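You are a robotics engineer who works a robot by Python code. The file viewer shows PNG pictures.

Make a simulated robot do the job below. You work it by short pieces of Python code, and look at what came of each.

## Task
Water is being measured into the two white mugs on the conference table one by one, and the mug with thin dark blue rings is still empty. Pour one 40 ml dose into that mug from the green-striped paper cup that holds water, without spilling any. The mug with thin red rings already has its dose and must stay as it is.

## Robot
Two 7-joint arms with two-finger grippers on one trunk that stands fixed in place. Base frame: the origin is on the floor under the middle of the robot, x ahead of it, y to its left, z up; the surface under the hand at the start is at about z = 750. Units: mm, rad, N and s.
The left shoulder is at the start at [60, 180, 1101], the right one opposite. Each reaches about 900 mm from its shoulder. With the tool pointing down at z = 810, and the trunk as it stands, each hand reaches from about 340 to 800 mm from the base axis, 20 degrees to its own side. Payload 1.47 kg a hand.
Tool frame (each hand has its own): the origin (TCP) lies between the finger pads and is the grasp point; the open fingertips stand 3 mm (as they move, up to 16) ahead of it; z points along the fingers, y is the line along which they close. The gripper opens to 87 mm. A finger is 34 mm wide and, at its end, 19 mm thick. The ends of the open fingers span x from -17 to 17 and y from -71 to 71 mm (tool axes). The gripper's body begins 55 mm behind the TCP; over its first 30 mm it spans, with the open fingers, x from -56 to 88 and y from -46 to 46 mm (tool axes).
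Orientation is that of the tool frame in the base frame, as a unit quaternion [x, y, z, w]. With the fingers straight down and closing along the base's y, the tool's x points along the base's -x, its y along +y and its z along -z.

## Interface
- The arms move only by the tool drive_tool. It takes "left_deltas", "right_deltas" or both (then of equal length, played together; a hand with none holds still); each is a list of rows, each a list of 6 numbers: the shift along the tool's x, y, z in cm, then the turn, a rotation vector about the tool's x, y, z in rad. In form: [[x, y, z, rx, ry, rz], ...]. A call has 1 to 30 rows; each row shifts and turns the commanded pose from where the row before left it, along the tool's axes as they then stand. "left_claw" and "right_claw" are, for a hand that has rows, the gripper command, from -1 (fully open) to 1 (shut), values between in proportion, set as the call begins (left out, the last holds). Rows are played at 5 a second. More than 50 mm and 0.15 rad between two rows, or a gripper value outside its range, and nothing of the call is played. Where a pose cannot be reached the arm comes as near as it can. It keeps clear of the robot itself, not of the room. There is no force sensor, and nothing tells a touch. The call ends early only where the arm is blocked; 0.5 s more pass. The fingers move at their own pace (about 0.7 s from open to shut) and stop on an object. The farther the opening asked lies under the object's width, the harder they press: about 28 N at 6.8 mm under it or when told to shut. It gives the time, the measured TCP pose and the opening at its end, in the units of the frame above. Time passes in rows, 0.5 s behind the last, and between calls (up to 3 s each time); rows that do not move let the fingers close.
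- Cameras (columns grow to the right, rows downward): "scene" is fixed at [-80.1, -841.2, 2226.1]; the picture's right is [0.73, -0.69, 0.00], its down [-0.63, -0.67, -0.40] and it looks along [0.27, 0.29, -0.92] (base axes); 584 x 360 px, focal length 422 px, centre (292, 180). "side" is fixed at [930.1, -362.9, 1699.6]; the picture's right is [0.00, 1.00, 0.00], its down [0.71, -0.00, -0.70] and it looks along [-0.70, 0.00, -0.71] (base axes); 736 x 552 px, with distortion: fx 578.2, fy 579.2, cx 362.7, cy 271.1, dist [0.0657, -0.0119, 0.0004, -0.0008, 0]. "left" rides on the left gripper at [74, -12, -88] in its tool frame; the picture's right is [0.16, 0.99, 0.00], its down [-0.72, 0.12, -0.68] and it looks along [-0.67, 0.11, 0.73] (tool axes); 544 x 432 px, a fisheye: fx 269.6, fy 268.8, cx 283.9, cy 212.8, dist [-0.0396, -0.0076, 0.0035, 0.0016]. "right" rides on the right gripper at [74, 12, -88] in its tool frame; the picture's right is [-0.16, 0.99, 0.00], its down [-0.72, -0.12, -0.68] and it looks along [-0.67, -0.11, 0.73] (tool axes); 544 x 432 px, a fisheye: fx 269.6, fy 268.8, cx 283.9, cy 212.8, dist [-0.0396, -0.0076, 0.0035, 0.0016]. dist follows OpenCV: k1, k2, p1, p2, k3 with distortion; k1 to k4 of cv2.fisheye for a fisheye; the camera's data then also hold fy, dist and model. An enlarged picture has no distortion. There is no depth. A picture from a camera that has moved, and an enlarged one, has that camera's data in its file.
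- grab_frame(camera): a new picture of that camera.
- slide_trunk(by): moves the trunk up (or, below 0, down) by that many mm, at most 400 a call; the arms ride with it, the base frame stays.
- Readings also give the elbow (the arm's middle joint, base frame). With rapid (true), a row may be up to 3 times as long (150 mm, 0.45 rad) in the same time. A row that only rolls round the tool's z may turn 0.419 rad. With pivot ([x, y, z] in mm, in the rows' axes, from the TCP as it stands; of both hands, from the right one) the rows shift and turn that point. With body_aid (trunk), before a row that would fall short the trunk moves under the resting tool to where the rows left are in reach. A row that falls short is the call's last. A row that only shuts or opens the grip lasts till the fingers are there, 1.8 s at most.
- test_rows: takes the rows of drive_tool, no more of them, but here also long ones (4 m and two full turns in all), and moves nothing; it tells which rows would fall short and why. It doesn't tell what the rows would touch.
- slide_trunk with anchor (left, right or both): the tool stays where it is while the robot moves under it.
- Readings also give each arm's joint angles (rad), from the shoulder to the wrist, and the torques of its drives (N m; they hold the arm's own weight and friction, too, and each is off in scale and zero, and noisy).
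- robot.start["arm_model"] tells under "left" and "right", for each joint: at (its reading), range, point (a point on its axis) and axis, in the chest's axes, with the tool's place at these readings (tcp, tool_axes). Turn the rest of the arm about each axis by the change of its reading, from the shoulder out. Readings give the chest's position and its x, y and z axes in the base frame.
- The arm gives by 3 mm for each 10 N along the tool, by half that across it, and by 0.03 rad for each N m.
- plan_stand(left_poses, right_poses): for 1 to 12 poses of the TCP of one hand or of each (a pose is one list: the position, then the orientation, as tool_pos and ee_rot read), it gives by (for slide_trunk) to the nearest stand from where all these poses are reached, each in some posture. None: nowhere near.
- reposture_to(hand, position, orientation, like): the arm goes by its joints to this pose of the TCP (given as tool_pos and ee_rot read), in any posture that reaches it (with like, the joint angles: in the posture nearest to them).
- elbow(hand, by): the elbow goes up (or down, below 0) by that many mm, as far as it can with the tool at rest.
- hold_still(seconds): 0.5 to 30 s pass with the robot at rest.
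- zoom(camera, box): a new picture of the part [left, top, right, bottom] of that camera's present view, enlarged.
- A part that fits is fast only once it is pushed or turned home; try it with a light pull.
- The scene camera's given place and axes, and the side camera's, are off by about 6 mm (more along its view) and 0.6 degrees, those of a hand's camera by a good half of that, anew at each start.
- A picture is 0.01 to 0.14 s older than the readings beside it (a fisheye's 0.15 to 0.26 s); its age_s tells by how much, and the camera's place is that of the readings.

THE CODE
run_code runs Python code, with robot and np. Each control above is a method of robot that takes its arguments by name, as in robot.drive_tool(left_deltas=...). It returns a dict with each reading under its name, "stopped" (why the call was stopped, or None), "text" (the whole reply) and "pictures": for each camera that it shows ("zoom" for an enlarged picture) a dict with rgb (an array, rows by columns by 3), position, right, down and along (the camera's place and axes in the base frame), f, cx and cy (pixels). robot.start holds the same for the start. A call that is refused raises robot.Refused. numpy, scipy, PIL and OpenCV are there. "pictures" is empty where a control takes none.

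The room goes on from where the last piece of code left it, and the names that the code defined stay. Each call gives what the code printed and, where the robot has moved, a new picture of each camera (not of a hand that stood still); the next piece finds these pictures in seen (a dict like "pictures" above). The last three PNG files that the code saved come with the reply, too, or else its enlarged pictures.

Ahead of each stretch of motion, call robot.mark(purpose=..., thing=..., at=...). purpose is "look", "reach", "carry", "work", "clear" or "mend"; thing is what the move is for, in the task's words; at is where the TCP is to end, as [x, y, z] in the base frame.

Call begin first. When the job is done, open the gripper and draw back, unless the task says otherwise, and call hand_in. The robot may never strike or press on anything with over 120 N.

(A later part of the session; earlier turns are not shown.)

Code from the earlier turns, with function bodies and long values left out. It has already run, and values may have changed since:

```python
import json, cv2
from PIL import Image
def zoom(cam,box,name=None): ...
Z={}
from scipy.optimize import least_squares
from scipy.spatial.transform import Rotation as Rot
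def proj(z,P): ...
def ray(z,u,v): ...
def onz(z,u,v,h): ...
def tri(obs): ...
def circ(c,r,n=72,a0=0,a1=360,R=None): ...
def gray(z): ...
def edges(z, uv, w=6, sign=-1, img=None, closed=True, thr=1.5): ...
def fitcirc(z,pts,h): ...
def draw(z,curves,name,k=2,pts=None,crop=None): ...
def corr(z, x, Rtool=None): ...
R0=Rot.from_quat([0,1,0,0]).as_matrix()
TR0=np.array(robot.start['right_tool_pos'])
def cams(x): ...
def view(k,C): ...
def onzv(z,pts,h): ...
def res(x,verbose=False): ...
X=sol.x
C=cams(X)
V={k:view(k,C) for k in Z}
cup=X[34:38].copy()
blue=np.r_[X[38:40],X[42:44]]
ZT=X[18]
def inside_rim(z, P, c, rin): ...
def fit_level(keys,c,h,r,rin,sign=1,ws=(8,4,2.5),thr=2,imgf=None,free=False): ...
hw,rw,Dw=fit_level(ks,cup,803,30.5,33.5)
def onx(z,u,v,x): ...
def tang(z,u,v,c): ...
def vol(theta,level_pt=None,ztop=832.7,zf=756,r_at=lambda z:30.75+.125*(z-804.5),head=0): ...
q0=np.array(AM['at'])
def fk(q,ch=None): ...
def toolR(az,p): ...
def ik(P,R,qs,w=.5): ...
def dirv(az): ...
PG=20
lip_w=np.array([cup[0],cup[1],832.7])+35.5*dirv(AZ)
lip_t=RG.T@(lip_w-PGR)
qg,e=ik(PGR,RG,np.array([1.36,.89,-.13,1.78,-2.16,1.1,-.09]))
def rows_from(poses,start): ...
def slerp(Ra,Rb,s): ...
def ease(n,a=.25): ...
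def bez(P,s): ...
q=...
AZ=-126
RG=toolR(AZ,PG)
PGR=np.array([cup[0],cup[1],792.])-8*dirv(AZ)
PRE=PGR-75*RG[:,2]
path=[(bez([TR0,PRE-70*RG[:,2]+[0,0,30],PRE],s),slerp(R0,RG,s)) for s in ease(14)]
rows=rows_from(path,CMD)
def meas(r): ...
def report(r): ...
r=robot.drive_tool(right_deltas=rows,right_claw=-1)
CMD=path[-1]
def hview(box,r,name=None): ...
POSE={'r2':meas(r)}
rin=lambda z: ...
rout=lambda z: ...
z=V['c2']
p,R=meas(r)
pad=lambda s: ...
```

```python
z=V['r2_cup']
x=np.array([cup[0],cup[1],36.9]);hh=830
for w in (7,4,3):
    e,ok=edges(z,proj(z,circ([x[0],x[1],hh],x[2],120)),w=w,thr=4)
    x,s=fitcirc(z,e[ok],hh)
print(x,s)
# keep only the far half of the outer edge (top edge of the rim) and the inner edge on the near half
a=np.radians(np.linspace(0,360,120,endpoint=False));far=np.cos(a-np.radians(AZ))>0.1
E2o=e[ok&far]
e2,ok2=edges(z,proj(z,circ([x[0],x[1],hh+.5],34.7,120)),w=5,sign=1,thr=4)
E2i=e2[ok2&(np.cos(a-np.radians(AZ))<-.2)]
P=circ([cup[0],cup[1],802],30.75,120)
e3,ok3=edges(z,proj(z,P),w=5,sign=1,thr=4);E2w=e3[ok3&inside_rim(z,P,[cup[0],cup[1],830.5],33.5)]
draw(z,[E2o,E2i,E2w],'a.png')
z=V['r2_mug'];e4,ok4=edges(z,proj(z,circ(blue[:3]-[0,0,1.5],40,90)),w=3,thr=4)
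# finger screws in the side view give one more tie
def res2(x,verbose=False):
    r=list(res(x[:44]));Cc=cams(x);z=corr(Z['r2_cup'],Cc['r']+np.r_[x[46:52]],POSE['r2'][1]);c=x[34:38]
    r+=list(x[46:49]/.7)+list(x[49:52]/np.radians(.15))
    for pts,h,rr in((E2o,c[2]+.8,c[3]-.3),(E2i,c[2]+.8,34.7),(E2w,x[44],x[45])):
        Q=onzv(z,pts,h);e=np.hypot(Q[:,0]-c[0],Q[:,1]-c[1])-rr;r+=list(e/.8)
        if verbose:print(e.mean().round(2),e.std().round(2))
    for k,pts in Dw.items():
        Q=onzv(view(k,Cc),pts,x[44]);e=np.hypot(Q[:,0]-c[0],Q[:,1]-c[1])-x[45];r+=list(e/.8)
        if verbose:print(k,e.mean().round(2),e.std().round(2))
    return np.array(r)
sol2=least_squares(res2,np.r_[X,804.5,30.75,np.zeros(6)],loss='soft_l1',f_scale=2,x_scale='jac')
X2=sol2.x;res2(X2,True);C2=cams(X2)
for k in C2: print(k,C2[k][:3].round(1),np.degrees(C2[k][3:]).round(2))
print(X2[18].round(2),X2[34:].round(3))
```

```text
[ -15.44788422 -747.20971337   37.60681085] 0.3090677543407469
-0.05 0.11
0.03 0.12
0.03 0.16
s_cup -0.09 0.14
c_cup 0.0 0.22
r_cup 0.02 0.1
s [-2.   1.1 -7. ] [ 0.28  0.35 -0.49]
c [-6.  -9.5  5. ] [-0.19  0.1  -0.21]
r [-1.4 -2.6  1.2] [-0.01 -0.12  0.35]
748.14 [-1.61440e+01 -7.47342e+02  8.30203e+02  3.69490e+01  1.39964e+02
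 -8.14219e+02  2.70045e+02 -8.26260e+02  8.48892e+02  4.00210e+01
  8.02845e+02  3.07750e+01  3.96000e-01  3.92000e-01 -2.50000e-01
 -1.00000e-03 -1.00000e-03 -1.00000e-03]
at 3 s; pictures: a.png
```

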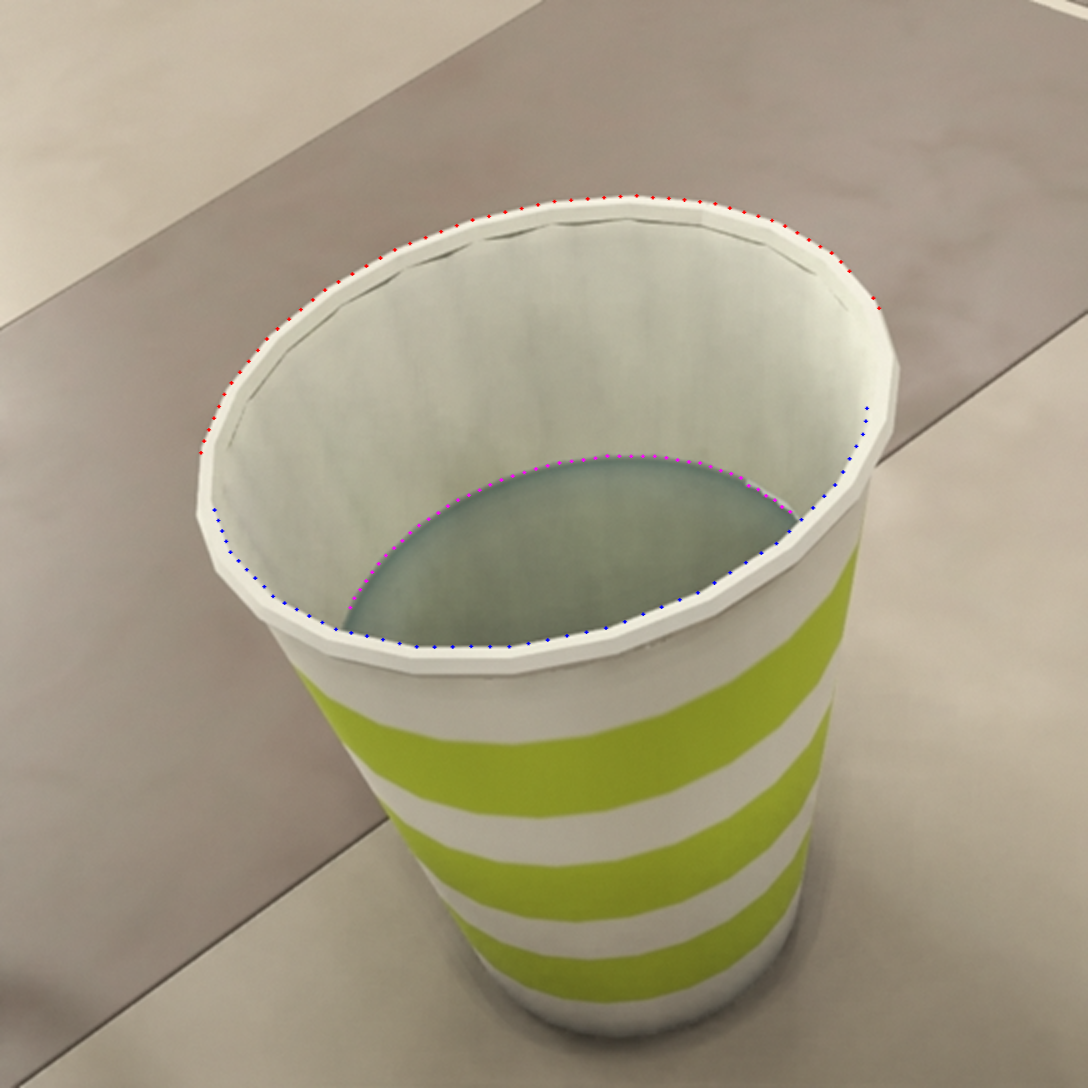

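```python
C=C2;ZT=X2[18];cup=X2[34:38].copy();blue=np.r_[X2[38:40],X2[42:44]];red=np.r_[X2[40:42],X2[42:44]]
V={k:(view(k,C) if k[:2] not in('r2',) else corr(Z[k],C['r'],POSE['r2'][1])) for k in Z}
PGR=np.array([cup[0],cup[1],791.])-7*dirv(AZ)
path=[(CMD[0]+(PGR-CMD[0])*s,RG) for s in ease(6,.35)]
rows=rows_from(path,CMD)
claw=lambda w:1-2*w/87
robot.mark(purpose='reach',thing='green-striped paper cup that holds water',at=PGR.round(1).tolist())
r=robot.drive_tool(right_deltas=rows);CMD=path[-1];report(r)
if r['stopped'] is None:
    r=robot.drive_tool(right_deltas=[[0]*6],right_claw=claw(62));report(r)
LAST=r
Z['c3']=zoom('scene',[255,280,325,340],'a.png');V['c3']=corr(Z['c3'],C['c'])
Z['s3']=zoom('side',[145,205,265,295],'b.png');V['s3']=corr(Z['s3'],C['s'])
```

```text
rows 6 max mm 19.6 max rad 0.0
t 4.9 stopped None grip 87.0 chest [30.2, 0.4, 1100.4]
pos [ -13.  -740.5  790.8] err [-1.   1.2 -0.2] rot err deg (tool) [ 0.01 -0.1   0.19]
q [1.271, 0.901, -0.295, 1.847, -2.36, 1.051, 0.093] tau [-0.22, -25.89, -3.18, -3.07, 0.02, 1.23, -0.06] elbow [139.2, -529.2, 1187.5]
t 5.7 stopped None grip 63.2 chest [30.3, 0.4, 1100.3]
pos [ -12.9 -740.5  790.8] err [-0.9  1.2 -0.2] rot err deg (tool) [ 0.01 -0.1   0.19]
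q [1.271, 0.901, -0.295, 1.847, -2.36, 1.051, 0.093] tau [-0.21, -26.78, -3.27, -2.81, -0.03, 1.33, -0.07] elbow [139.2, -529.2, 1187.5]
at 6 s; pictures: scene, right, side, a.png, b.png
```

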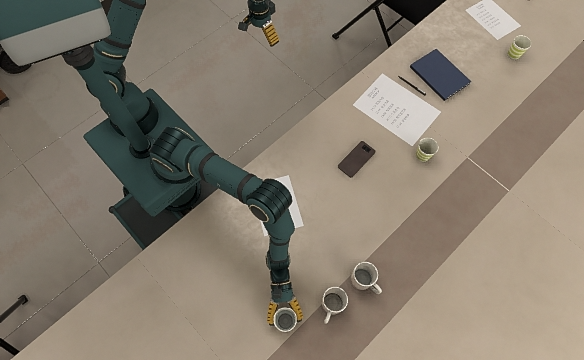

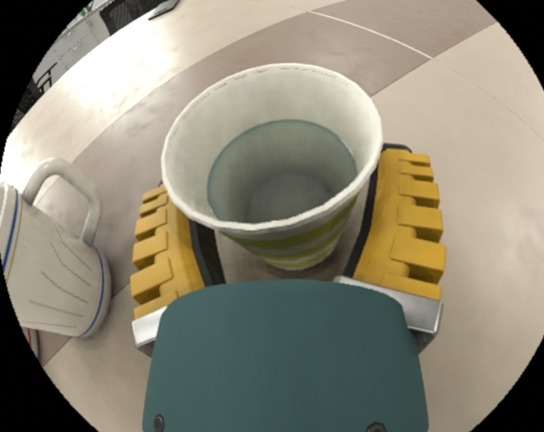

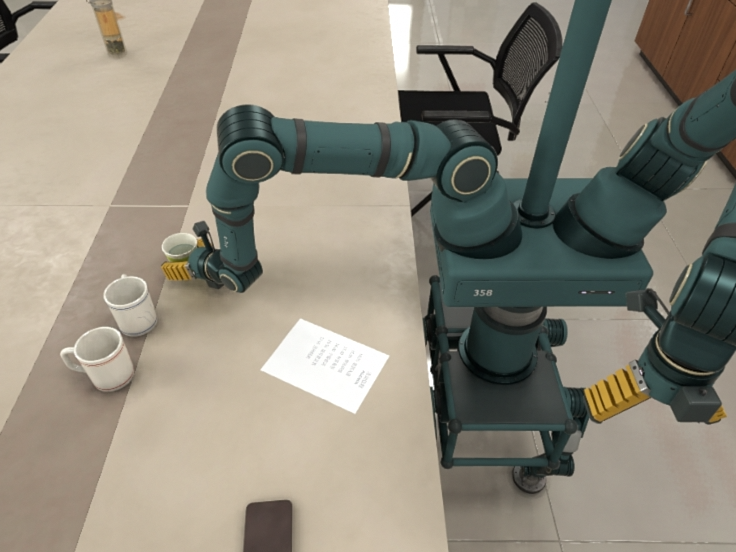

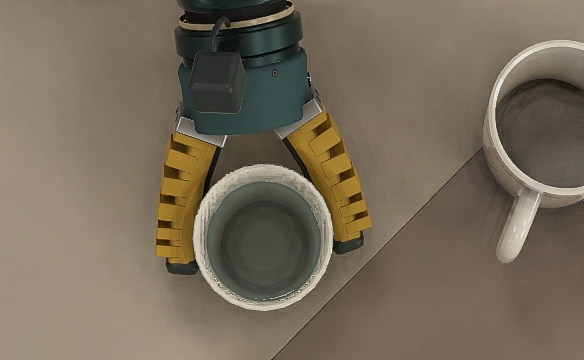

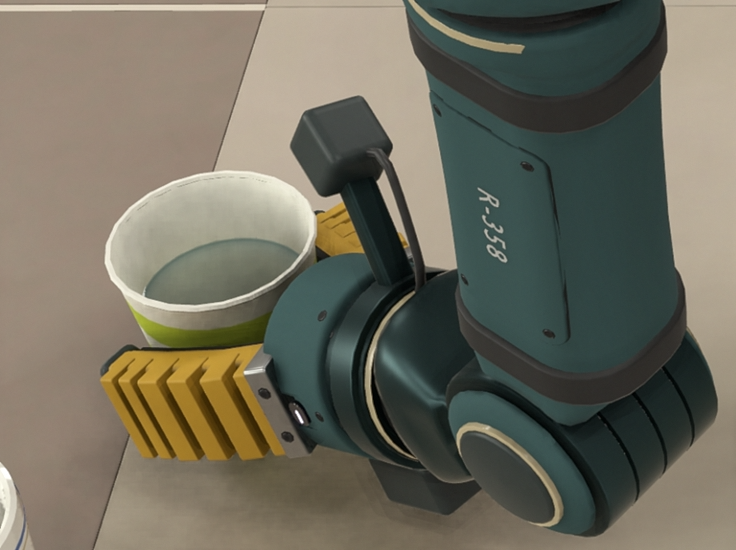

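```python
r=robot.drive_tool(right_deltas=[[0]*6],right_claw=claw(58.8));report(r);LAST=r
BOX=[150,45,400,265]
zraw,z=hview(BOX,r,'a.png');print(z['f'],z['cx'],z['cy'])
H={'grasp':(z,meas(r))}
DW0=cup[2]+.8-X2[44];print('water depth under rim',DW0)
def cupR(v): return Rot.from_rotvec([v[0],v[1],0]).as_matrix()
def fit_rim(z,c0,R0c,ws=(10,6,4,3),show=None):
    # returns centre of the rim's top and the cup's axes
    c=np.array(c0,float);Rc=R0c.copy()
    for w in ws:
        cam=Rc.T@(z['position']-c);ang=np.arctan2(cam[1],cam[0])
        a=np.radians(np.linspace(0,360,144,endpoint=False));ca=np.cos(a-ang)
        eo,oko=edges(z,proj(z,circ(c,36.65,144,R=Rc)),w=w,sign=-1,thr=4)
        ei,oki=edges(z,proj(z,circ(c,34.7,144,R=Rc)),w=w,sign=1,thr=4)
        eo=eo[oko&(ca<.25)];ei=ei[oki&(ca>.45)]
        def f(x):
            R=Rc@cupR(x[3:]);o=R.T@(z['position']-c-x[:3]);out=[]
            for pts,rr in((eo,36.65),(ei,34.7)):
                d=(z['along']+np.outer((pts[:,0]-z['cx'])/z['f'],z['right'])+np.outer((pts[:,1]-z['cy'])/z['f'],z['down']))@R
                Q=o+d*(-o[2]/d[:,2])[:,None];out+=list(np.hypot(Q[:,0],Q[:,1])-rr)
            return np.array(out)
        s=least_squares(f,np.zeros(5),loss='soft_l1',f_scale=.15,x_scale=[1,1,1,.02,.02])
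        c=c+s.x[:3];Rc=Rc@cupR(s.x[3:])
    print('rim rms',np.std(s.fun).round(2),len(eo),len(ei))
    return c,Rc,eo,ei
c,Rc,eo,ei=fit_rim(z,cup[:3]+[0,0,.8],np.eye(3))
print(c,'axis',Rc[:,2],np.degrees(np.arccos(Rc[2,2])))
P=circ(c-[0,0,DW0],30.77,90)
draw(z,[eo,ei,proj(z,P)],'a.png')
Z['c3']=zoom('scene',[255,280,325,340]);V['c3']=corr(Z['c3'],C['c'])
Z['s3']=zoom('side',[145,205,265,295]);V['s3']=corr(Z['s3'],C['s'])
for k in('c3','s3'):
    c_,R_,_,_=fit_rim(V[k],c,Rc,ws=(3,2));print(k,c_.round(1),R_[:,2].round(3))
```

```text
t 6.0 stopped None grip 60.4 chest [30.3, 0.4, 1100.3]
pos [ -12.9 -740.5  790.8] err [-0.9  1.2 -0.2] rot err deg (tool) [ 0.01 -0.1   0.19]
q [1.271, 0.901, -0.295, 1.847, -2.36, 1.051, 0.091] tau [-0.1, -26.72, -3.34, -2.66, -0.13, 1.29, 0.01] elbow [139.2, -529.2, 1187.5]
442.6 296.0 409.7
water depth under rim 28.157239584178114
rim rms 0.12 83 46
[ -14.8649196  -747.56425205  830.39941262] axis [0.00139942 0.00220363 0.99999659] 0.14956696423681348
rim rms 0.23 84 44
c3 [ -16.5 -748.   841.6] [0.046 0.06  0.997]
rim rms 0.18 83 51
s3 [ -15.  -746.7  831.8] [-0.003  0.001  1.   ]
at 6 s; pictures: scene, side, a.png
```

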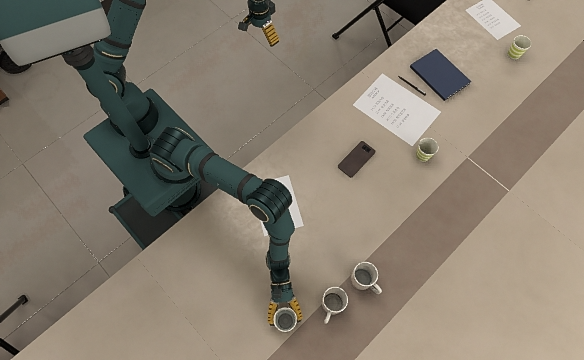

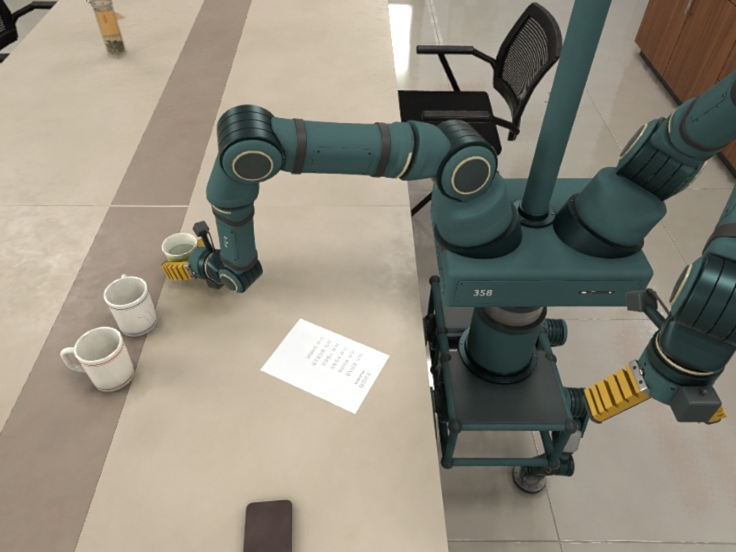

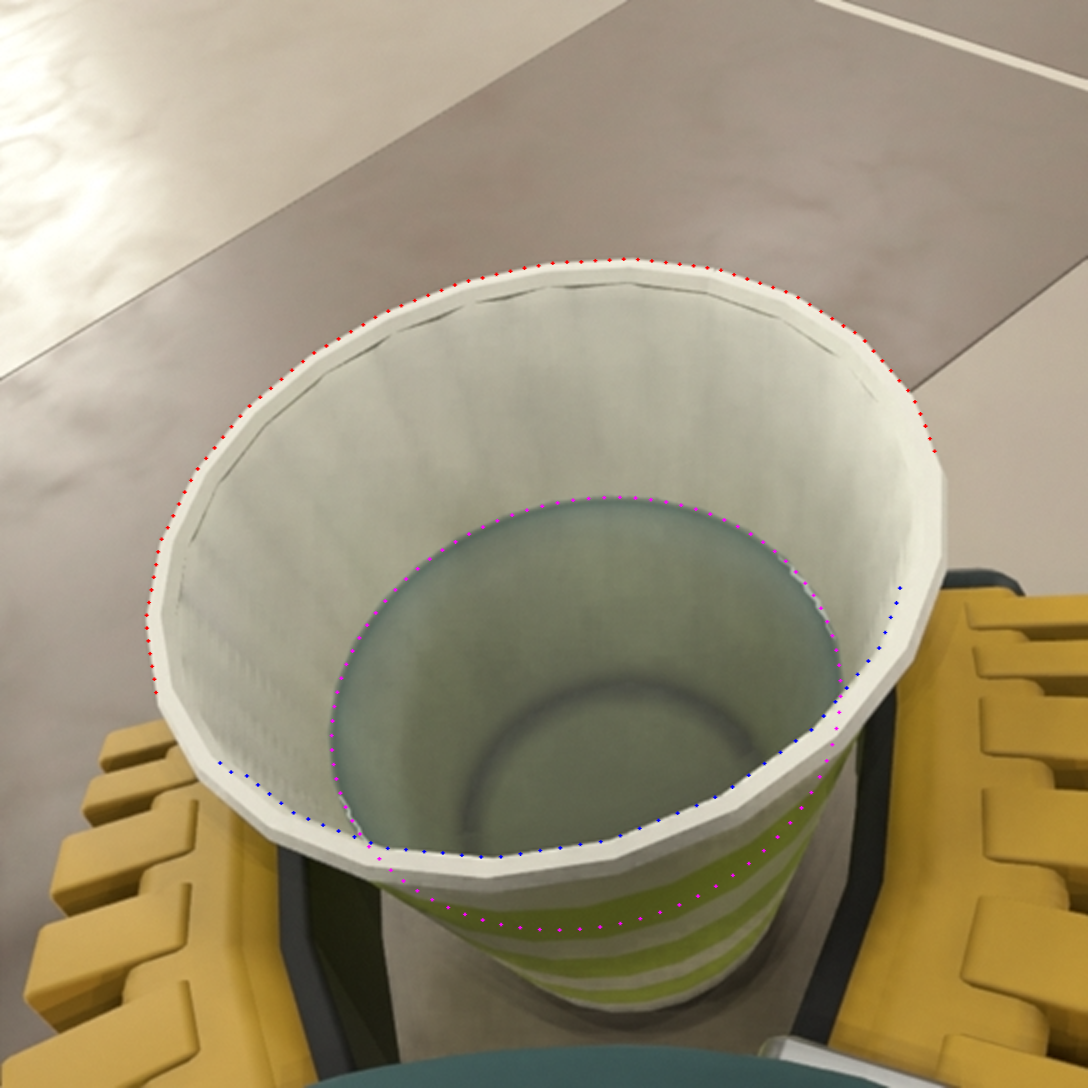

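```python
pm,Rm=meas(LAST)
c_t=Rm.T@(c-pm);Rc_t=Rm.T@Rc;print('rim centre in tool',c_t.round(1))
GR_MEAS=(pm.copy(),Rm.copy());GR_CMD=CMD;c_grasp=c.copy();c_t0=c_t.copy();Rc_t0=Rc_t.copy()
def lip_tool(c_t,Rc_t):
    a=Rc_t[:,2];f=np.array([0,0,1.]);f=f-a*(f@a);return c_t+35*f/np.linalg.norm(f)
lip_t=lip_tool(c_t,Rc_t);print(lip_t)
def cloud():
    pts=[c_t+circ([0,0,-d],36.2-.125*d if d>2 else 37,36)@Rc_t.T for d in np.linspace(0,83,22)]
    pts+=[c_t+circ([0,0,-83],rr,24)@Rc_t.T for rr in(8,16,22)]
    f=[[x,s*y,zz] for x in(-20,0,20) for s in(-1,1) for y in(30,42,56) for zz in np.linspace(-60,17,12)]
    b=[[x,y,zz] for x in(-58,0,40,90) for y in(-46,0,46) for zz in(-55,-85,-130)]
    return np.vstack(pts),np.array(f+b,float)
CU,GP=cloud()
def clear(p,R):
    out=[]
    for Q in(CU,GP):
        W=p+Q@R.T
        for m in(blue,red):
            dr=np.hypot(W[:,0]-m[0],W[:,1]-m[1]);dz=W[:,2]-(m[2]+1)
            out.append(np.hypot(np.maximum(0,np.maximum(dr-41,35-dr)),np.maximum(dz,0)).min())
    return np.round(out,1)
AZP=-122
def pour_pose(th,back,hgt,side=0):
    R=toolR(AZP,PG+th);L=np.array([blue[0],blue[1],blue[2]+.8+hgt])-back*dirv(AZP)+side*dirv(AZP+90)
    return L-R@lip_t,R
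for th,back,hgt in((12,62,52),(20,48,46),(28,34,42),(36,18,41),(40,14,40),(44,13,36),(48,13,33),(52,13,30),(55,13,29)):
    print(th,back,hgt,clear(*pour_pose(th,back,hgt)),pour_pose(th,back,hgt)[0].round())
pE,RE=pour_pose(15,62,56)
ctrl=[CMD[0],CMD[0]+[0,0,75],pE+[-70,35,18],pE]
path=[(bez(ctrl,s),slerp(RG,RE,s**2)) for s in ease(14,.3)]
for p,R in path: print(p.round(),clear(p,R))
rows=rows_from(path,CMD)
pp=[pour_pose(*a) for a in((20,48,50),(28,34,44),(36,18,41),(40,14,40),(44,13,36),(48,13,33),(52,13,30),(56,13,29))]
print(robot.test_rows(right_deltas=rows_from(path+pp,CMD))['text'])
```

```text
rim centre in tool [39.5 -2.7 -7.2]
[51.65469902 -2.73313786 25.67774314]
12 62 52 [35.6 55.8 57.5 35.3] [ 197. -719.  871.]
20 48 46 [25.9 52.7 47.3 31.1] [ 191. -727.  873.]
28 34 42 [17.1 50.8 38.9 28.8] [ 185. -737.  876.]
36 18 41 [10.  50.1 33.9 27.8] [ 177. -749.  883.]
40 14 40 [ 9.5 50.6 33.8 28.5] [ 176. -752.  886.]
44 13 36 [ 9.  50.7 32.  29. ] [ 175. -753.  886.]
48 13 33 [ 9.8 51.2 31.4 30.2] [ 175. -753.  887.]
52 13 30 [10.  51.6 30.8 31.5] [ 175. -753.  888.]
55 13 29 [11.2 52.3 31.5 32.9] [ 174. -754.  890.]
[ -12. -742.  794.] [ 89.2 216.4  68.6 183.5]
[ -11. -741.  802.] [ 88.5 215.6  68.1 182.9]
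[  -7. -740.  814.] [ 85.8 212.4  66.  180.3]
[   2. -736.  830.] [ 81.  205.2  60.4 173.9]
[  19. -730.  846.] [ 71.6 193.3  50.2 163. ]
[  41. -723.  859.] [ 59.6 177.7  36.5 149.6]
[  66. -716.  869.] [ 47.9 158.7  26.6 133.2]
[  94. -711.  877.] [ 39.3 138.4  25.5 113.8]
[ 122. -707.  882.] [ 35.2 117.7  34.9  92.8]
[ 150. -706.  883.] [35.5 97.2 47.1 73.2]
[ 172. -709.  882.] [37.5 80.3 55.7 58.4]
[ 187. -713.  880.] [38.7 68.  59.3 47.7]
[ 195. -716.  879.] [39.2 60.4 60.8 41. ]
[ 197. -717.  878.] [39.2 57.8 61.3 38.7]
rows 14 max mm 29.1 max rad 0.042
rows 22 max mm 29.1 max rad 0.14
every row is in reach
at 6 s; pictures: scene, side
```

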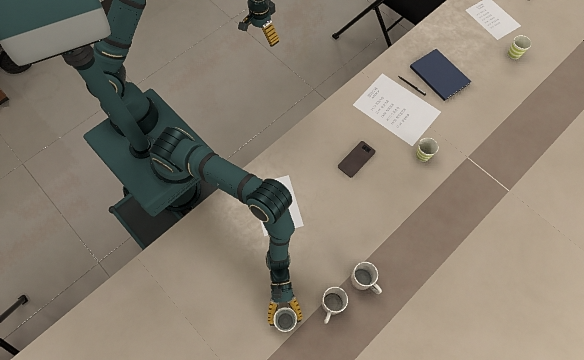

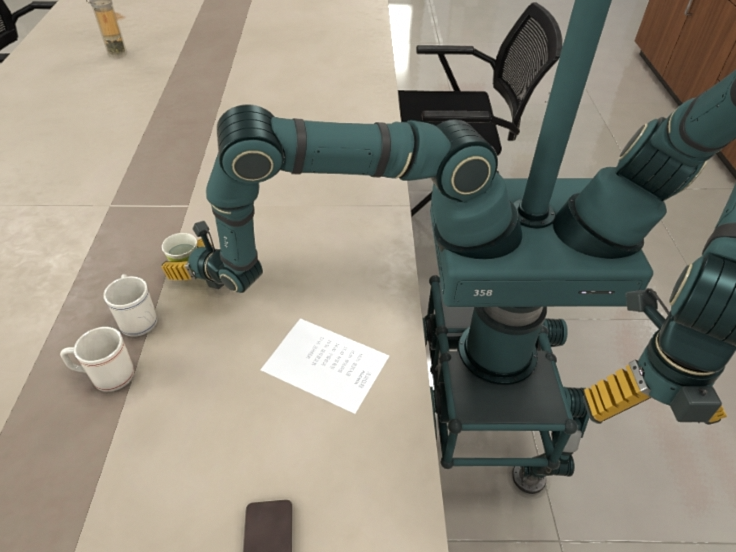

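```python
path=[(bez(ctrl,s),slerp(RG,RE,s**2)) for s in ease(16,.3)]
rows=rows_from(path,CMD)
robot.mark(purpose='carry',thing='green-striped paper cup to the mug with thin dark blue rings',at=pE.round(1).tolist())
r=robot.drive_tool(right_deltas=rows);CMD=path[-1];report(r);LAST=r
```

```text
rows 16 max mm 25.5 max rad 0.037
t 9.5 stopped None grip 60.4 chest [29.2, 0.7, 1101.4]
pos [ 197.4 -717.5  879.3] err [ 0.1 -0.3  1.2] rot err deg (tool) [0.25 0.07 0.08]
q [0.976, 0.611, -0.141, 1.883, -1.861, 0.897, -0.429] tau [-1.44, -26.51, 0.26, -4.47, -0.45, 0.97, -0.05] elbow [188.5, -464.7, 1294.6]
at 10 s; pictures: scene, right, side
```

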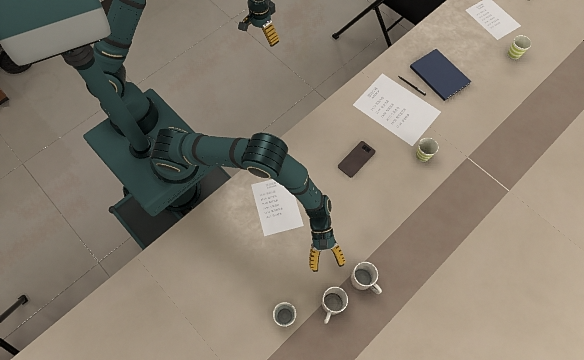

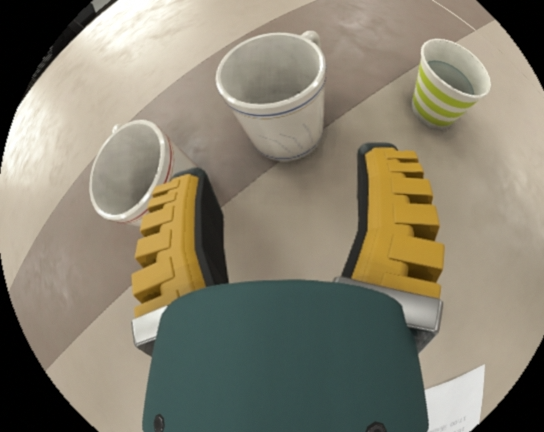

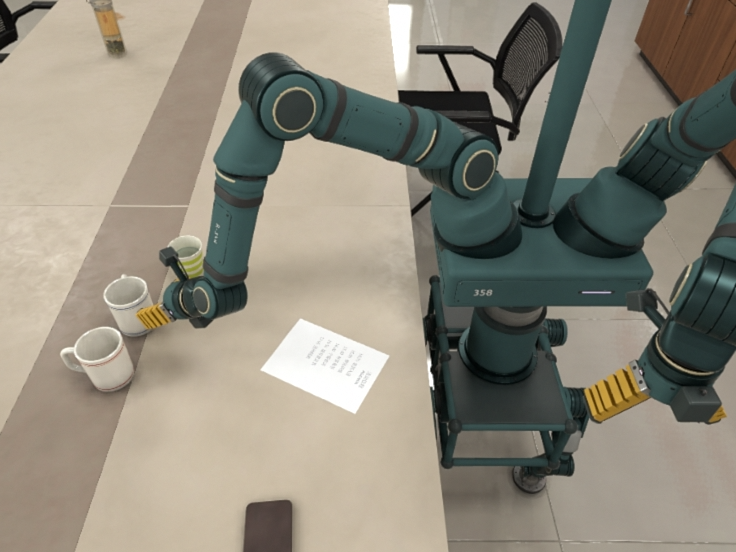

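```python
Z['c4']=zoom('scene',[255,293,315,333]);V['c4']=corr(Z['c4'],C['c'])
Z['s4']=zoom('side',[135,215,235,290]);V['s4']=corr(Z['s4'],C['s'])
Z['c4g']=zoom('scene',[297,235,357,280],'b.png');V['c4g']=corr(Z['c4g'],C['c'])
zr,z=hview([385,15,515,145],r);V['r4']=z
for k in('c4','s4','r4'):
    pass
pts=np.array([onz(V['c4'],292,180,831)]);print(pts)
Image.fromarray(np.hstack([cv2.resize(V['c4']['rgb'],(882,544)),V['r4']['rgb']])).save('a.png')
Image.fromarray(V['s4']['rgb']).save('c.png')
```

```text
[[  -3.35873266 -732.82267884  831.        ]]
at 10 s; pictures: b.png, a.png, c.png
```

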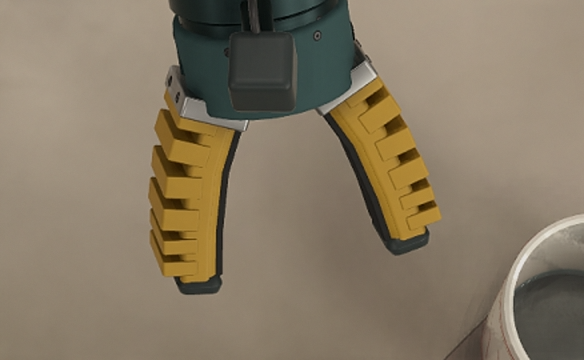

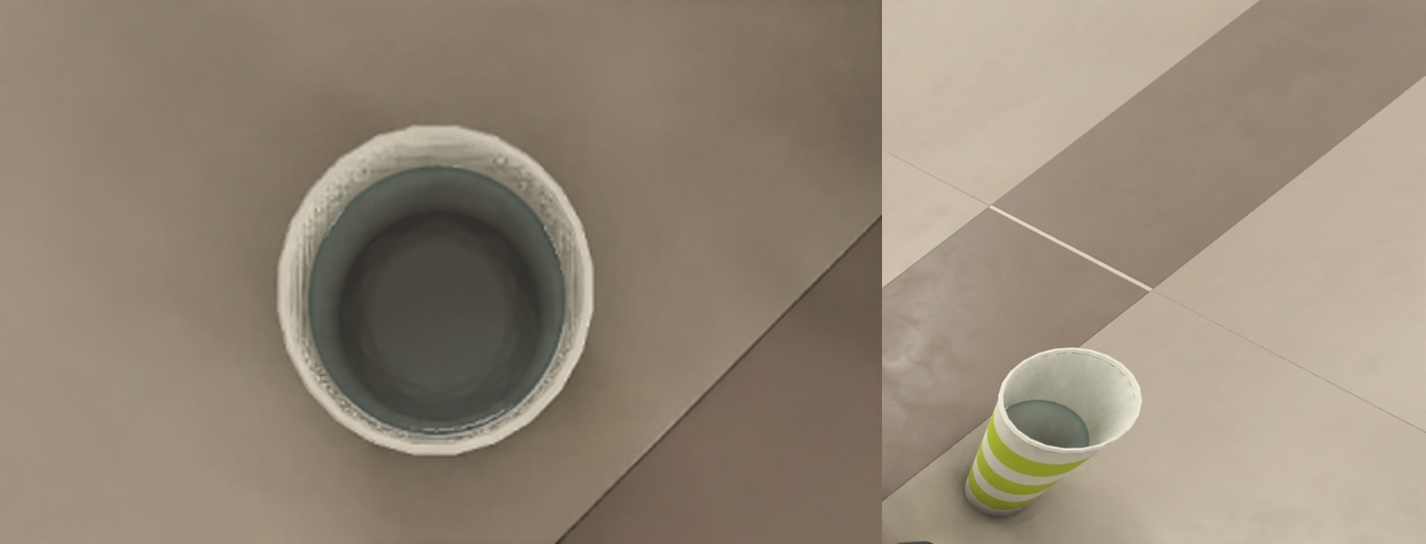

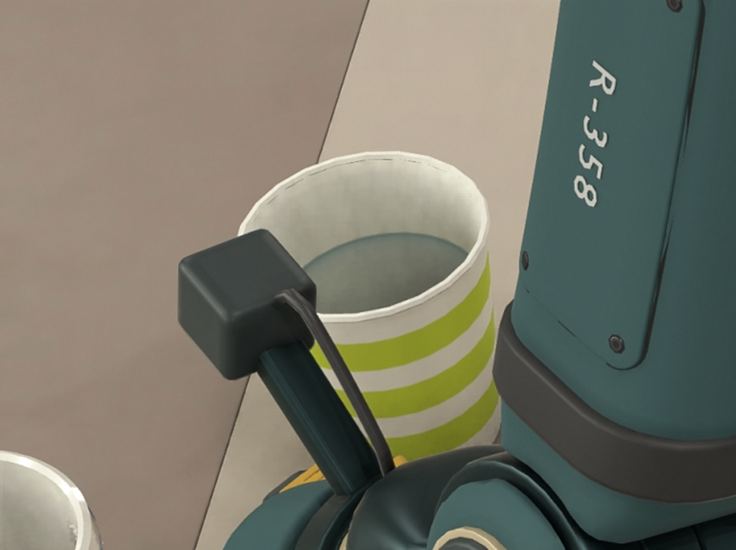

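```python
z=V['c4'];x=np.array([-3.8,-733.5,36.9])
for w in(6,3):
    e,ok=edges(z,proj(z,circ([x[0],x[1],cup[2]],x[2],90)),w=w,thr=4);x,s=fitcirc(z,e[ok],cup[2])
print('scene',x,s);cup2=np.r_[x[:2],cup[2:]]
z=V['s4']
e,ok=edges(z,proj(z,circ(cup2[:3],36.9,90)),w=4,thr=4);ok&=e[:,0]>325;print('side',fitcirc(z,e[ok],cup[2]))
z=V['r4']
e,ok=edges(z,proj(z,circ(cup2[:3],36.9,90)),w=4,thr=4);print('hand',fitcirc(z,e[ok],cup[2]))
fit_level(['s4'],cup2,803,30.77,30,ws=(5,3));fit_level(['s_cup'],cup,803,30.77,30,ws=(5,3))
fit_level(['s4','c4'],cup2,803,30.77,33.5,ws=(5,3));fit_level(['s_cup','c_cup'],cup,803,30.77,33.5,ws=(5,3))
def ontool(z,u,v,xt,pose):
    p,R=pose;o=R.T@(z['position']-p);d=R.T@ray(z,u,v);return o+d*(xt-o[0])/d[0]
im=V['c4g']['rgb'];Image.fromarray(im[40:320,120:470]).resize((1400,1120),Image.BICUBIC).save('a.png')
zr,V['r4f']=hview([125,130,455,330],r);Image.fromarray(V['r4f']['rgb']).resize((1088,1088),Image.BICUBIC).save('b.png')
POSE['r4']=meas(r)
```

```text
scene [  -6.7327448  -734.54859912   36.92124347] 0.12749684857215624
side (array([  -6.85194945, -735.19734179,   37.28581551]), np.float64(0.45789710429668207))
hand (array([  -1.27826641, -735.5700759 ,   36.09405265]), np.float64(0.8993193944971993))
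h,r [802.16  31.44  -0.     0.  ] rms 0.11 {'s4': 32}
h,r [802.61  30.93  -0.     0.  ] rms 0.1 {'s_cup': 39}
h,r [802.97  30.64   0.     0.  ] rms 0.2 {'s4': 38, 'c4': 120}
h,r [802.74  30.79  -0.     0.  ] rms 0.21 {'s_cup': 44, 'c_cup': 115}
at 10 s; pictures: a.png, b.png
```

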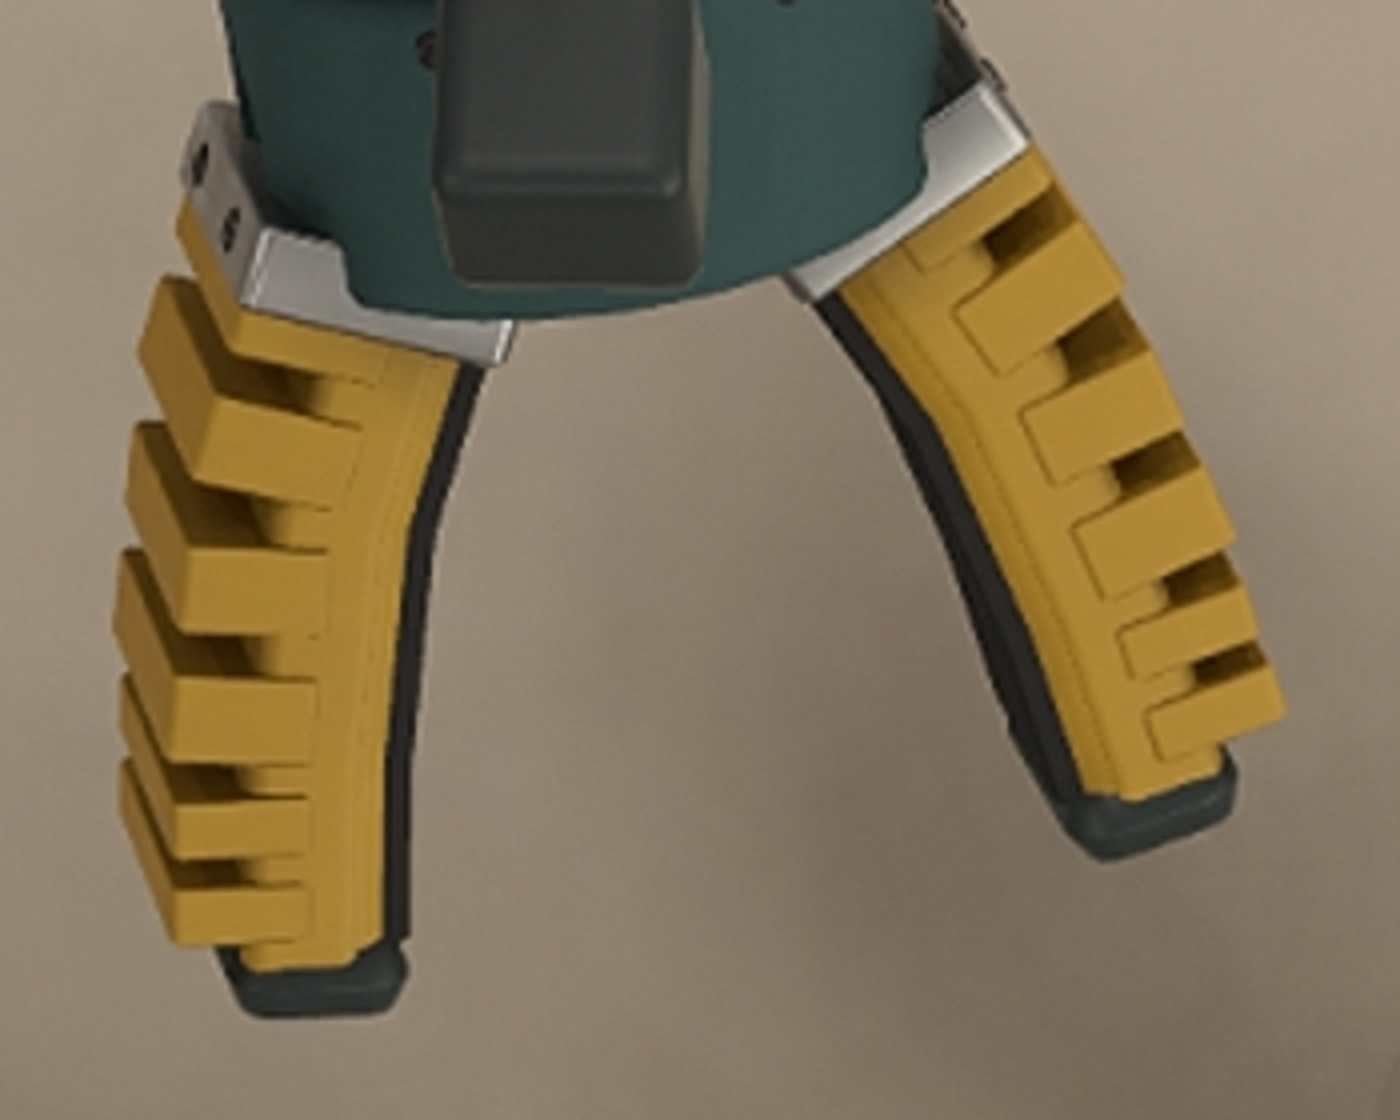

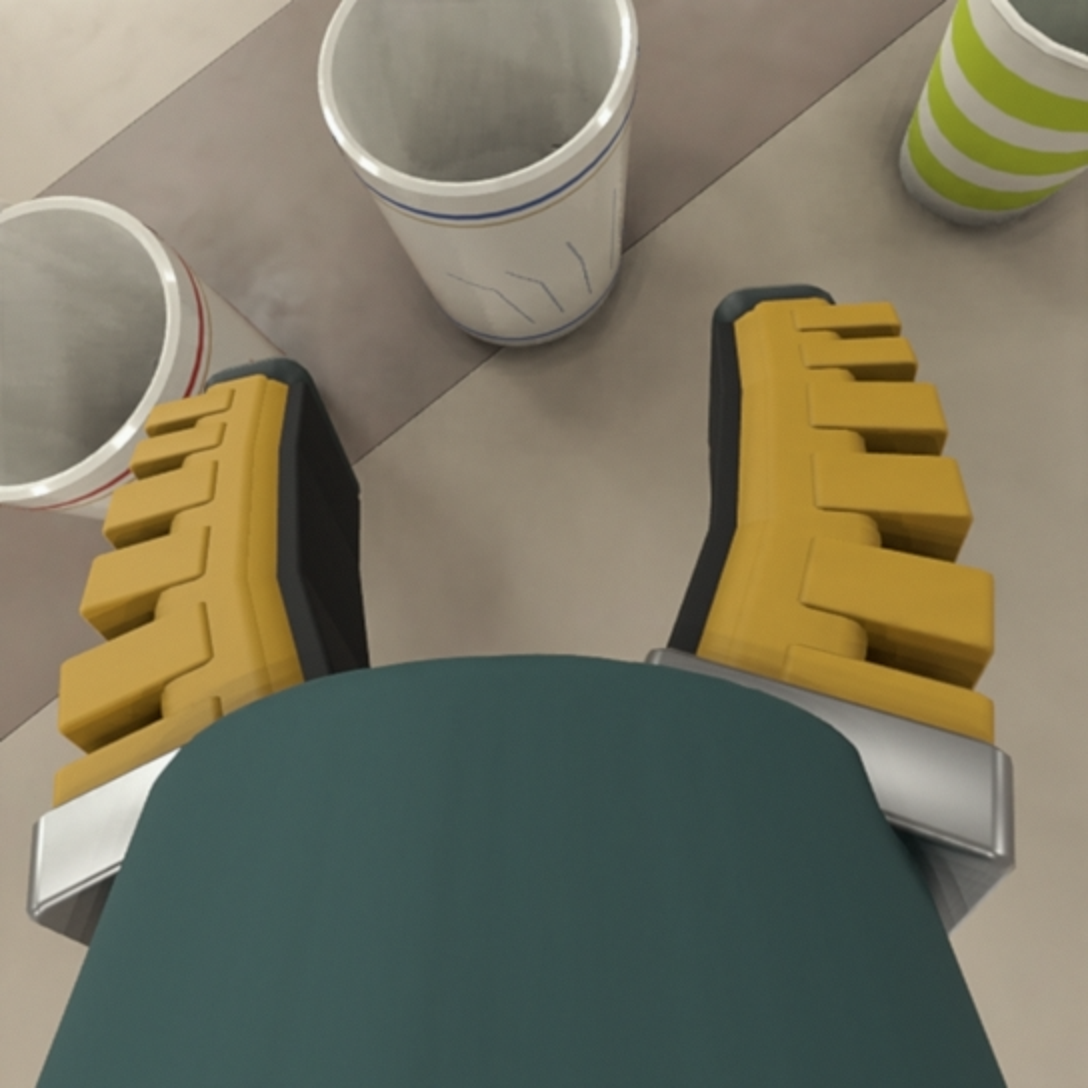

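```python
z=V['c4g']
for n,pp in {'L inner':[(487,368),(440,520),(420,660),(412,780),(410,940)],'L yellow':[(460,362),(413,515),(393,660),(385,780),(383,935)],'R yellow':[(838,290),(940,430),(1030,640),(1088,790)]}.items():
    print(n,[ontool(z,120+u/4,40+v/4,15,POSE['r4'])[1:].round(1).tolist() for u,v in pp])
z=V['r4f']
for n,pp in {'L inner top':[(328,672),(300,575),(298,450),(303,375)],'L inner bottom':[(369,665),(361,580),(359,490)],'R inner':[(668,650),(711,525),(709,400),(713,325)]}.items():
    print(n,[ontool(z,u/2,v/2,-15 if 'bottom' in n else 15,POSE['r4'])[1:].round(1).tolist() for u,v in pp])
# cup section in the tool frame at the first grasp
for xt in(15,0,-15):
    W=np.vstack([c_t0+circ([0,0,-d],36.05-.125*d,360)@Rc_t0.T for d in np.linspace(0,83,400)])
    S=W[abs(W[:,0]-xt)<.15];print(xt,'y',S[:,1].min().round(1),S[:,1].max().round(1),'z at widest',S[S[:,1].argmax(),2].round(1),[ (zz,round(np.ptp(S[abs(S[:,2]-zz)<.6,1]),1)) for zz in(-20,-15,-10,-5,0,5)])
print(c_t0)
```

```text
L inner [[16.1, -49.1], [23.2, -34.5], [27.4, -20.4], [30.2, -8.2], [33.0, 8.5]]
L yellow [[18.7, -50.3], [25.8, -35.6], [30.1, -21.0], [32.8, -8.7], [35.6, 7.4]]
R yellow [[-19.6, -49.8], [-27.4, -33.2], [-33.1, -9.4], [-36.5, 7.5]]
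L inner top [[-19.1, -48.6], [-25.3, -35.1], [-31.3, -11.4], [-35.3, 8.4]]
L inner bottom [[-27.6, -28.5], [-31.8, -11.3], [-36.2, 11.9]]
R inner [[15.0, -49.7], [22.2, -34.5], [26.5, -12.4], [30.7, 5.7]]
15 y -35.4 30.2 z at widest 0.1 [(-20, np.float64(53.9)), (-15, np.float64(59.2)), (-10, np.float64(62.9)), (-5, np.float64(64.9)), (0, np.float64(65.6)), (5, np.float64(65.1))]
0 y -33.4 28.2 z at widest 5.7 [(-20, np.float64(38.9)), (-15, np.float64(47.9)), (-10, np.float64(54.3)), (-5, np.float64(58.5)), (0, np.float64(60.8)), (5, np.float64(61.6))]
Traceback (most recent call last):
  File "code25", line 11, in <module>
    S=W[abs(W[:,0]-xt)<.15];print(xt,'y',S[:,1].min().round(1),S[:,1].max().round(1),'z at widest',S[S[:,1].argmax(),2].round(1),[ (zz,round(np.ptp(S[abs(S[:,2]-zz)<.6,1]),1)) for zz in(-20,-15,-10,-5,0,5)])
                                                                                                                                             ~~~~~~^^^^^^^^^^^^^^^^^^^^^^^^
ValueError: zero-size array to reduction operation maximum which has no identity
at 10 s; pictures: none, as the robot has not moved
```

```python
# more hand-camera data: both mugs' rims from this pose
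Zr={}
Zr['blue'],Vb=hview([205,20,340,125],r);Zr['red'],Vr=hview([80,110,185,235],r)
zr4,V4=hview([405,28,500,110],r);Zr['cup']=zr4
zrf,_=hview([125,130,455,330],r)
E4={};ims=[]
for n,z,cc,hh,rr in(('blue',Vb,blue,blue[2]+.5,39.7),('cup',V4,cup2,cup2[2]+.5,36.7)):
    x=np.array([cc[0],cc[1],rr])
    for w in(16,10,6,3):
        a=np.radians(np.linspace(0,360,90,endpoint=False));cam=z['position']-cc[:3];ca=np.cos(a-np.arctan2(cam[1],cam[0]))
        e,ok=edges(z,proj(z,circ([x[0],x[1],hh],x[2],90)),w=w,thr=4,sign=-1)
        ok&=ca<.3
        P=onzv(z,e[ok],hh);s=least_squares(lambda y:np.hypot(P[:,0]-y[0],P[:,1]-y[1])-rr,x[:2],loss='soft_l1',f_scale=.3);x[:2]=s.x
    print(n,x,cc[:2],np.std(s.fun));E4[n]=e[ok];ims.append(draw(z,[e[ok]],None,k=1))
Image.fromarray(np.hstack(ims)).save('a.png')
FP=[((300,575),(711,525)),((328,672),(668,650)),((303,375),(713,325))]
def res3(x,verbose=False):
    r=list(res2(x[:52]));Cc=cams(x);d=x[52:58]
    r+=list(d[:3]/.7)+list(d[3:]/np.radians(.15))
    for n,cc,rr in(('blue',np.r_[x[38:40],x[42]+.5],39.7),('cup',np.r_[x[34:36]+cup2[:2]-cup[:2],x[36]+.8],36.65)):
        z=corr(Zr[n],Cc['r']+d,POSE['r4'][1]);Q=onzv(z,E4[n],cc[2]);e=np.hypot(Q[:,0]-cc[0],Q[:,1]-cc[1])-rr;r+=list(e/.8)
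        if verbose:print(n,e.mean().round(2),e.std().round(2))
    z=corr(zrf,Cc['r'],POSE['r4'][1])
    A=ontool(z,150,287.5,15,POSE['r4']);B=ontool(z,355.5,262.5,15,POSE['r4'])
    r.append((A[1]+B[1])/2/.5)
    if verbose:print(A,B)
    return np.array(r)
sol3=least_squares(res3,np.r_[X2,np.zeros(6)],loss='soft_l1',f_scale=2,x_scale='jac')
X3=sol3.x;res3(X3,True);C3=cams(X3)
for k in C3: print(k,C3[k][:3].round(1),np.degrees(C3[k][3:]).round(2))
np.set_printoptions(suppress=True);print(X3[18].round(2),X3[34:].round(3),sol3.cost,sol2.cost)
```

```text
blue [ 145.69441674 -812.89547643   39.7       ] [ 139.96389865 -814.21935457] 0.1558292110998084
cup [ 5.27285409e-01 -7.35114128e+02  3.67000000e+01] [  -6.7327448  -734.54859912] 0.24500362971319847
blue 0.04 0.11
cup 0.02 0.19
[ 15.         -24.0055246  -35.15768771] [ 15.          23.20326779 -34.5035493 ]
s [-1.1  0.4 -7.2] [ 0.38  0.38 -0.48]
c [-5.1 -8.9  5.7] [-0.2   0.14 -0.17]
r [-1.7 -1.4  1.4] [ 0.03 -0.06  0.34]
747.52 [ -16.113 -746.881  829.399   36.988  140.268 -813.719  270.456 -825.68
  848.087   40.05   802.027   30.806   -0.054   -0.157   -0.605    0.
   -0.002   -0.001    0.884    2.039    0.085   -0.007    0.003    0.   ] 50.627315423652504 38.758091820288804
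at 10 s; pictures: a.png
```

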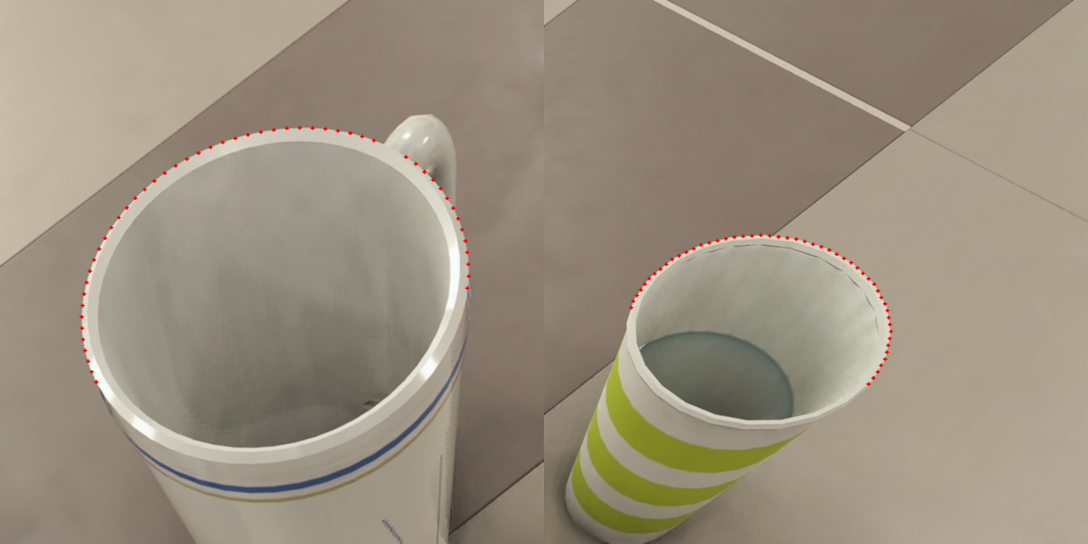

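```python
C=C3;ZT=X3[18];d2=cup2[:2]-cup[:2];cup=X3[34:38].copy();cup2=np.r_[cup[:2]+d2,cup[2:]]
blue=np.r_[X3[38:40],X3[42:44]];red=np.r_[X3[40:42],X3[42:44]]
PGR=np.array([cup2[0],cup2[1],790.5])-5*dirv(AZ)+0.7*dirv(AZ+90)
PRE=PGR-60*RG[:,2]
ctrl=[CMD[0],CMD[0]+[-40,50,0],PRE-85*RG[:,2],PRE]
N=17;ss=ease(N,.25)
# one curve, then the straight way in
dense=[bez(ctrl,s) for s in np.linspace(0,1,100)]+[PRE+(PGR-PRE)*s for s in np.linspace(0,1,30)[1:]]
dense=np.array(dense);L=np.r_[0,np.cumsum(np.linalg.norm(np.diff(dense,axis=0),axis=1))]
t=(np.arange(N)+.5)/N;v=np.minimum(1,np.minimum(t/.2,(1-t)/.45));ss=np.cumsum(v)/v.sum()
path=[(np.array([np.interp(s*L[-1],L,dense[:,i]) for i in range(3)]),slerp(CMD[1],RG,min(1,s*L[-1]/L[90]))) for s in ss]
OPEN=np.array([[x,s*(22+35.5*u+o*.79),-47+46.2*u-o*.61] for x in(-18,0,18) for s in(-1,1) for u in np.linspace(0,1.12,10) for o in(0,10,22)])
worst=1e9
for p,R in path:
    W=p+OPEN@R.T;o=[]
    for m,rr in((blue,41),(red,41)):
        o.append(np.hypot(np.maximum(0,np.hypot(W[:,0]-m[0],W[:,1]-m[1])-rr),np.maximum(0,W[:,2]-m[2]-1)).min())
    o.append(np.hypot(np.maximum(0,np.hypot(W[:,0]-cup2[0],W[:,1]-cup2[1])-np.minimum(37,36.3-.125*(830-W[:,2]))),np.maximum(0,W[:,2]-831)).min())
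    print(p.round(),np.round(o,1));worst=min(worst,min(o))
rows=rows_from(path,CMD)
if worst>6:
    robot.mark(purpose='mend',thing='green-striped paper cup that holds water',at=PGR.round(1).tolist())
    r=robot.drive_tool(right_deltas=rows,right_claw=-1);CMD=path[-1];report(r)
    if r['stopped'] is None:
        r=robot.drive_tool(right_deltas=[[0]*6]*2,right_claw=claw(54));report(r)
    LAST=r
```

```text
[ 195. -715.  878.] [ 83.4  45.9 125.5]
[ 188. -707.  878.] [ 81.6  53.4 121.9]
[ 176. -695.  876.] [ 78.8  64.5 115.9]
[ 158. -680.  871.] [ 76.   79.9 107.8]
[ 139. -668.  864.] [74.5 96.1 99.9]
[ 119. -659.  856.] [ 74.3 112.   92.1]
[  97. -654.  847.] [ 74.9 126.8  84. ]
[  76. -654.  837.] [ 73.9 139.9  74.9]
[  56. -661.  826.] [ 68.3 150.1  64.1]
[  39. -674.  817.] [ 60.6 156.1  52.1]
[  28. -688.  810.] [ 52.6 158.   41. ]
[  18. -701.  804.] [ 47.5 160.   31.3]
[  10. -712.  799.] [ 45.3 162.6  23.2]
[   4. -720.  795.] [ 44.9 165.1  16.9]
[   0. -726.  793.] [ 44.9 167.2  12.5]
[  -2. -729.  791.] [ 44.9 168.6   9.8]
[  -3. -730.  790.] [ 44.9 169.1   9. ]
rows 17 max mm 23.6 max rad 0.034
t 13.2 stopped None grip 87.2 chest [29.8, -0.0, 1100.3]
pos [  -3.1 -730.   791.1] err [0.1 0.5 0.6] rot err deg (tool) [-0.1  -0.02 -0.2 ]
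q [1.234, 0.899, -0.309, 1.88, -2.337, 1.068, 0.101] tau [-0.24, -26.15, -3.32, -2.5, -0.1, 1.36, 0.02] elbow [150.5, -523.0, 1188.2]
t 14.9 stopped None grip 55.7 chest [29.8, -0.0, 1100.3]
pos [  -3.  -730.   791.2] err [0.2 0.5 0.7] rot err deg (tool) [-0.05 -0.11 -0.17]
q [1.234, 0.899, -0.309, 1.88, -2.337, 1.07, 0.101] tau [-0.53, -26.44, -3.72, -2.3, 0.04, 1.16, -0.06] elbow [150.5, -523.0, 1188.2]
at 15 s; pictures: scene, right, side
```

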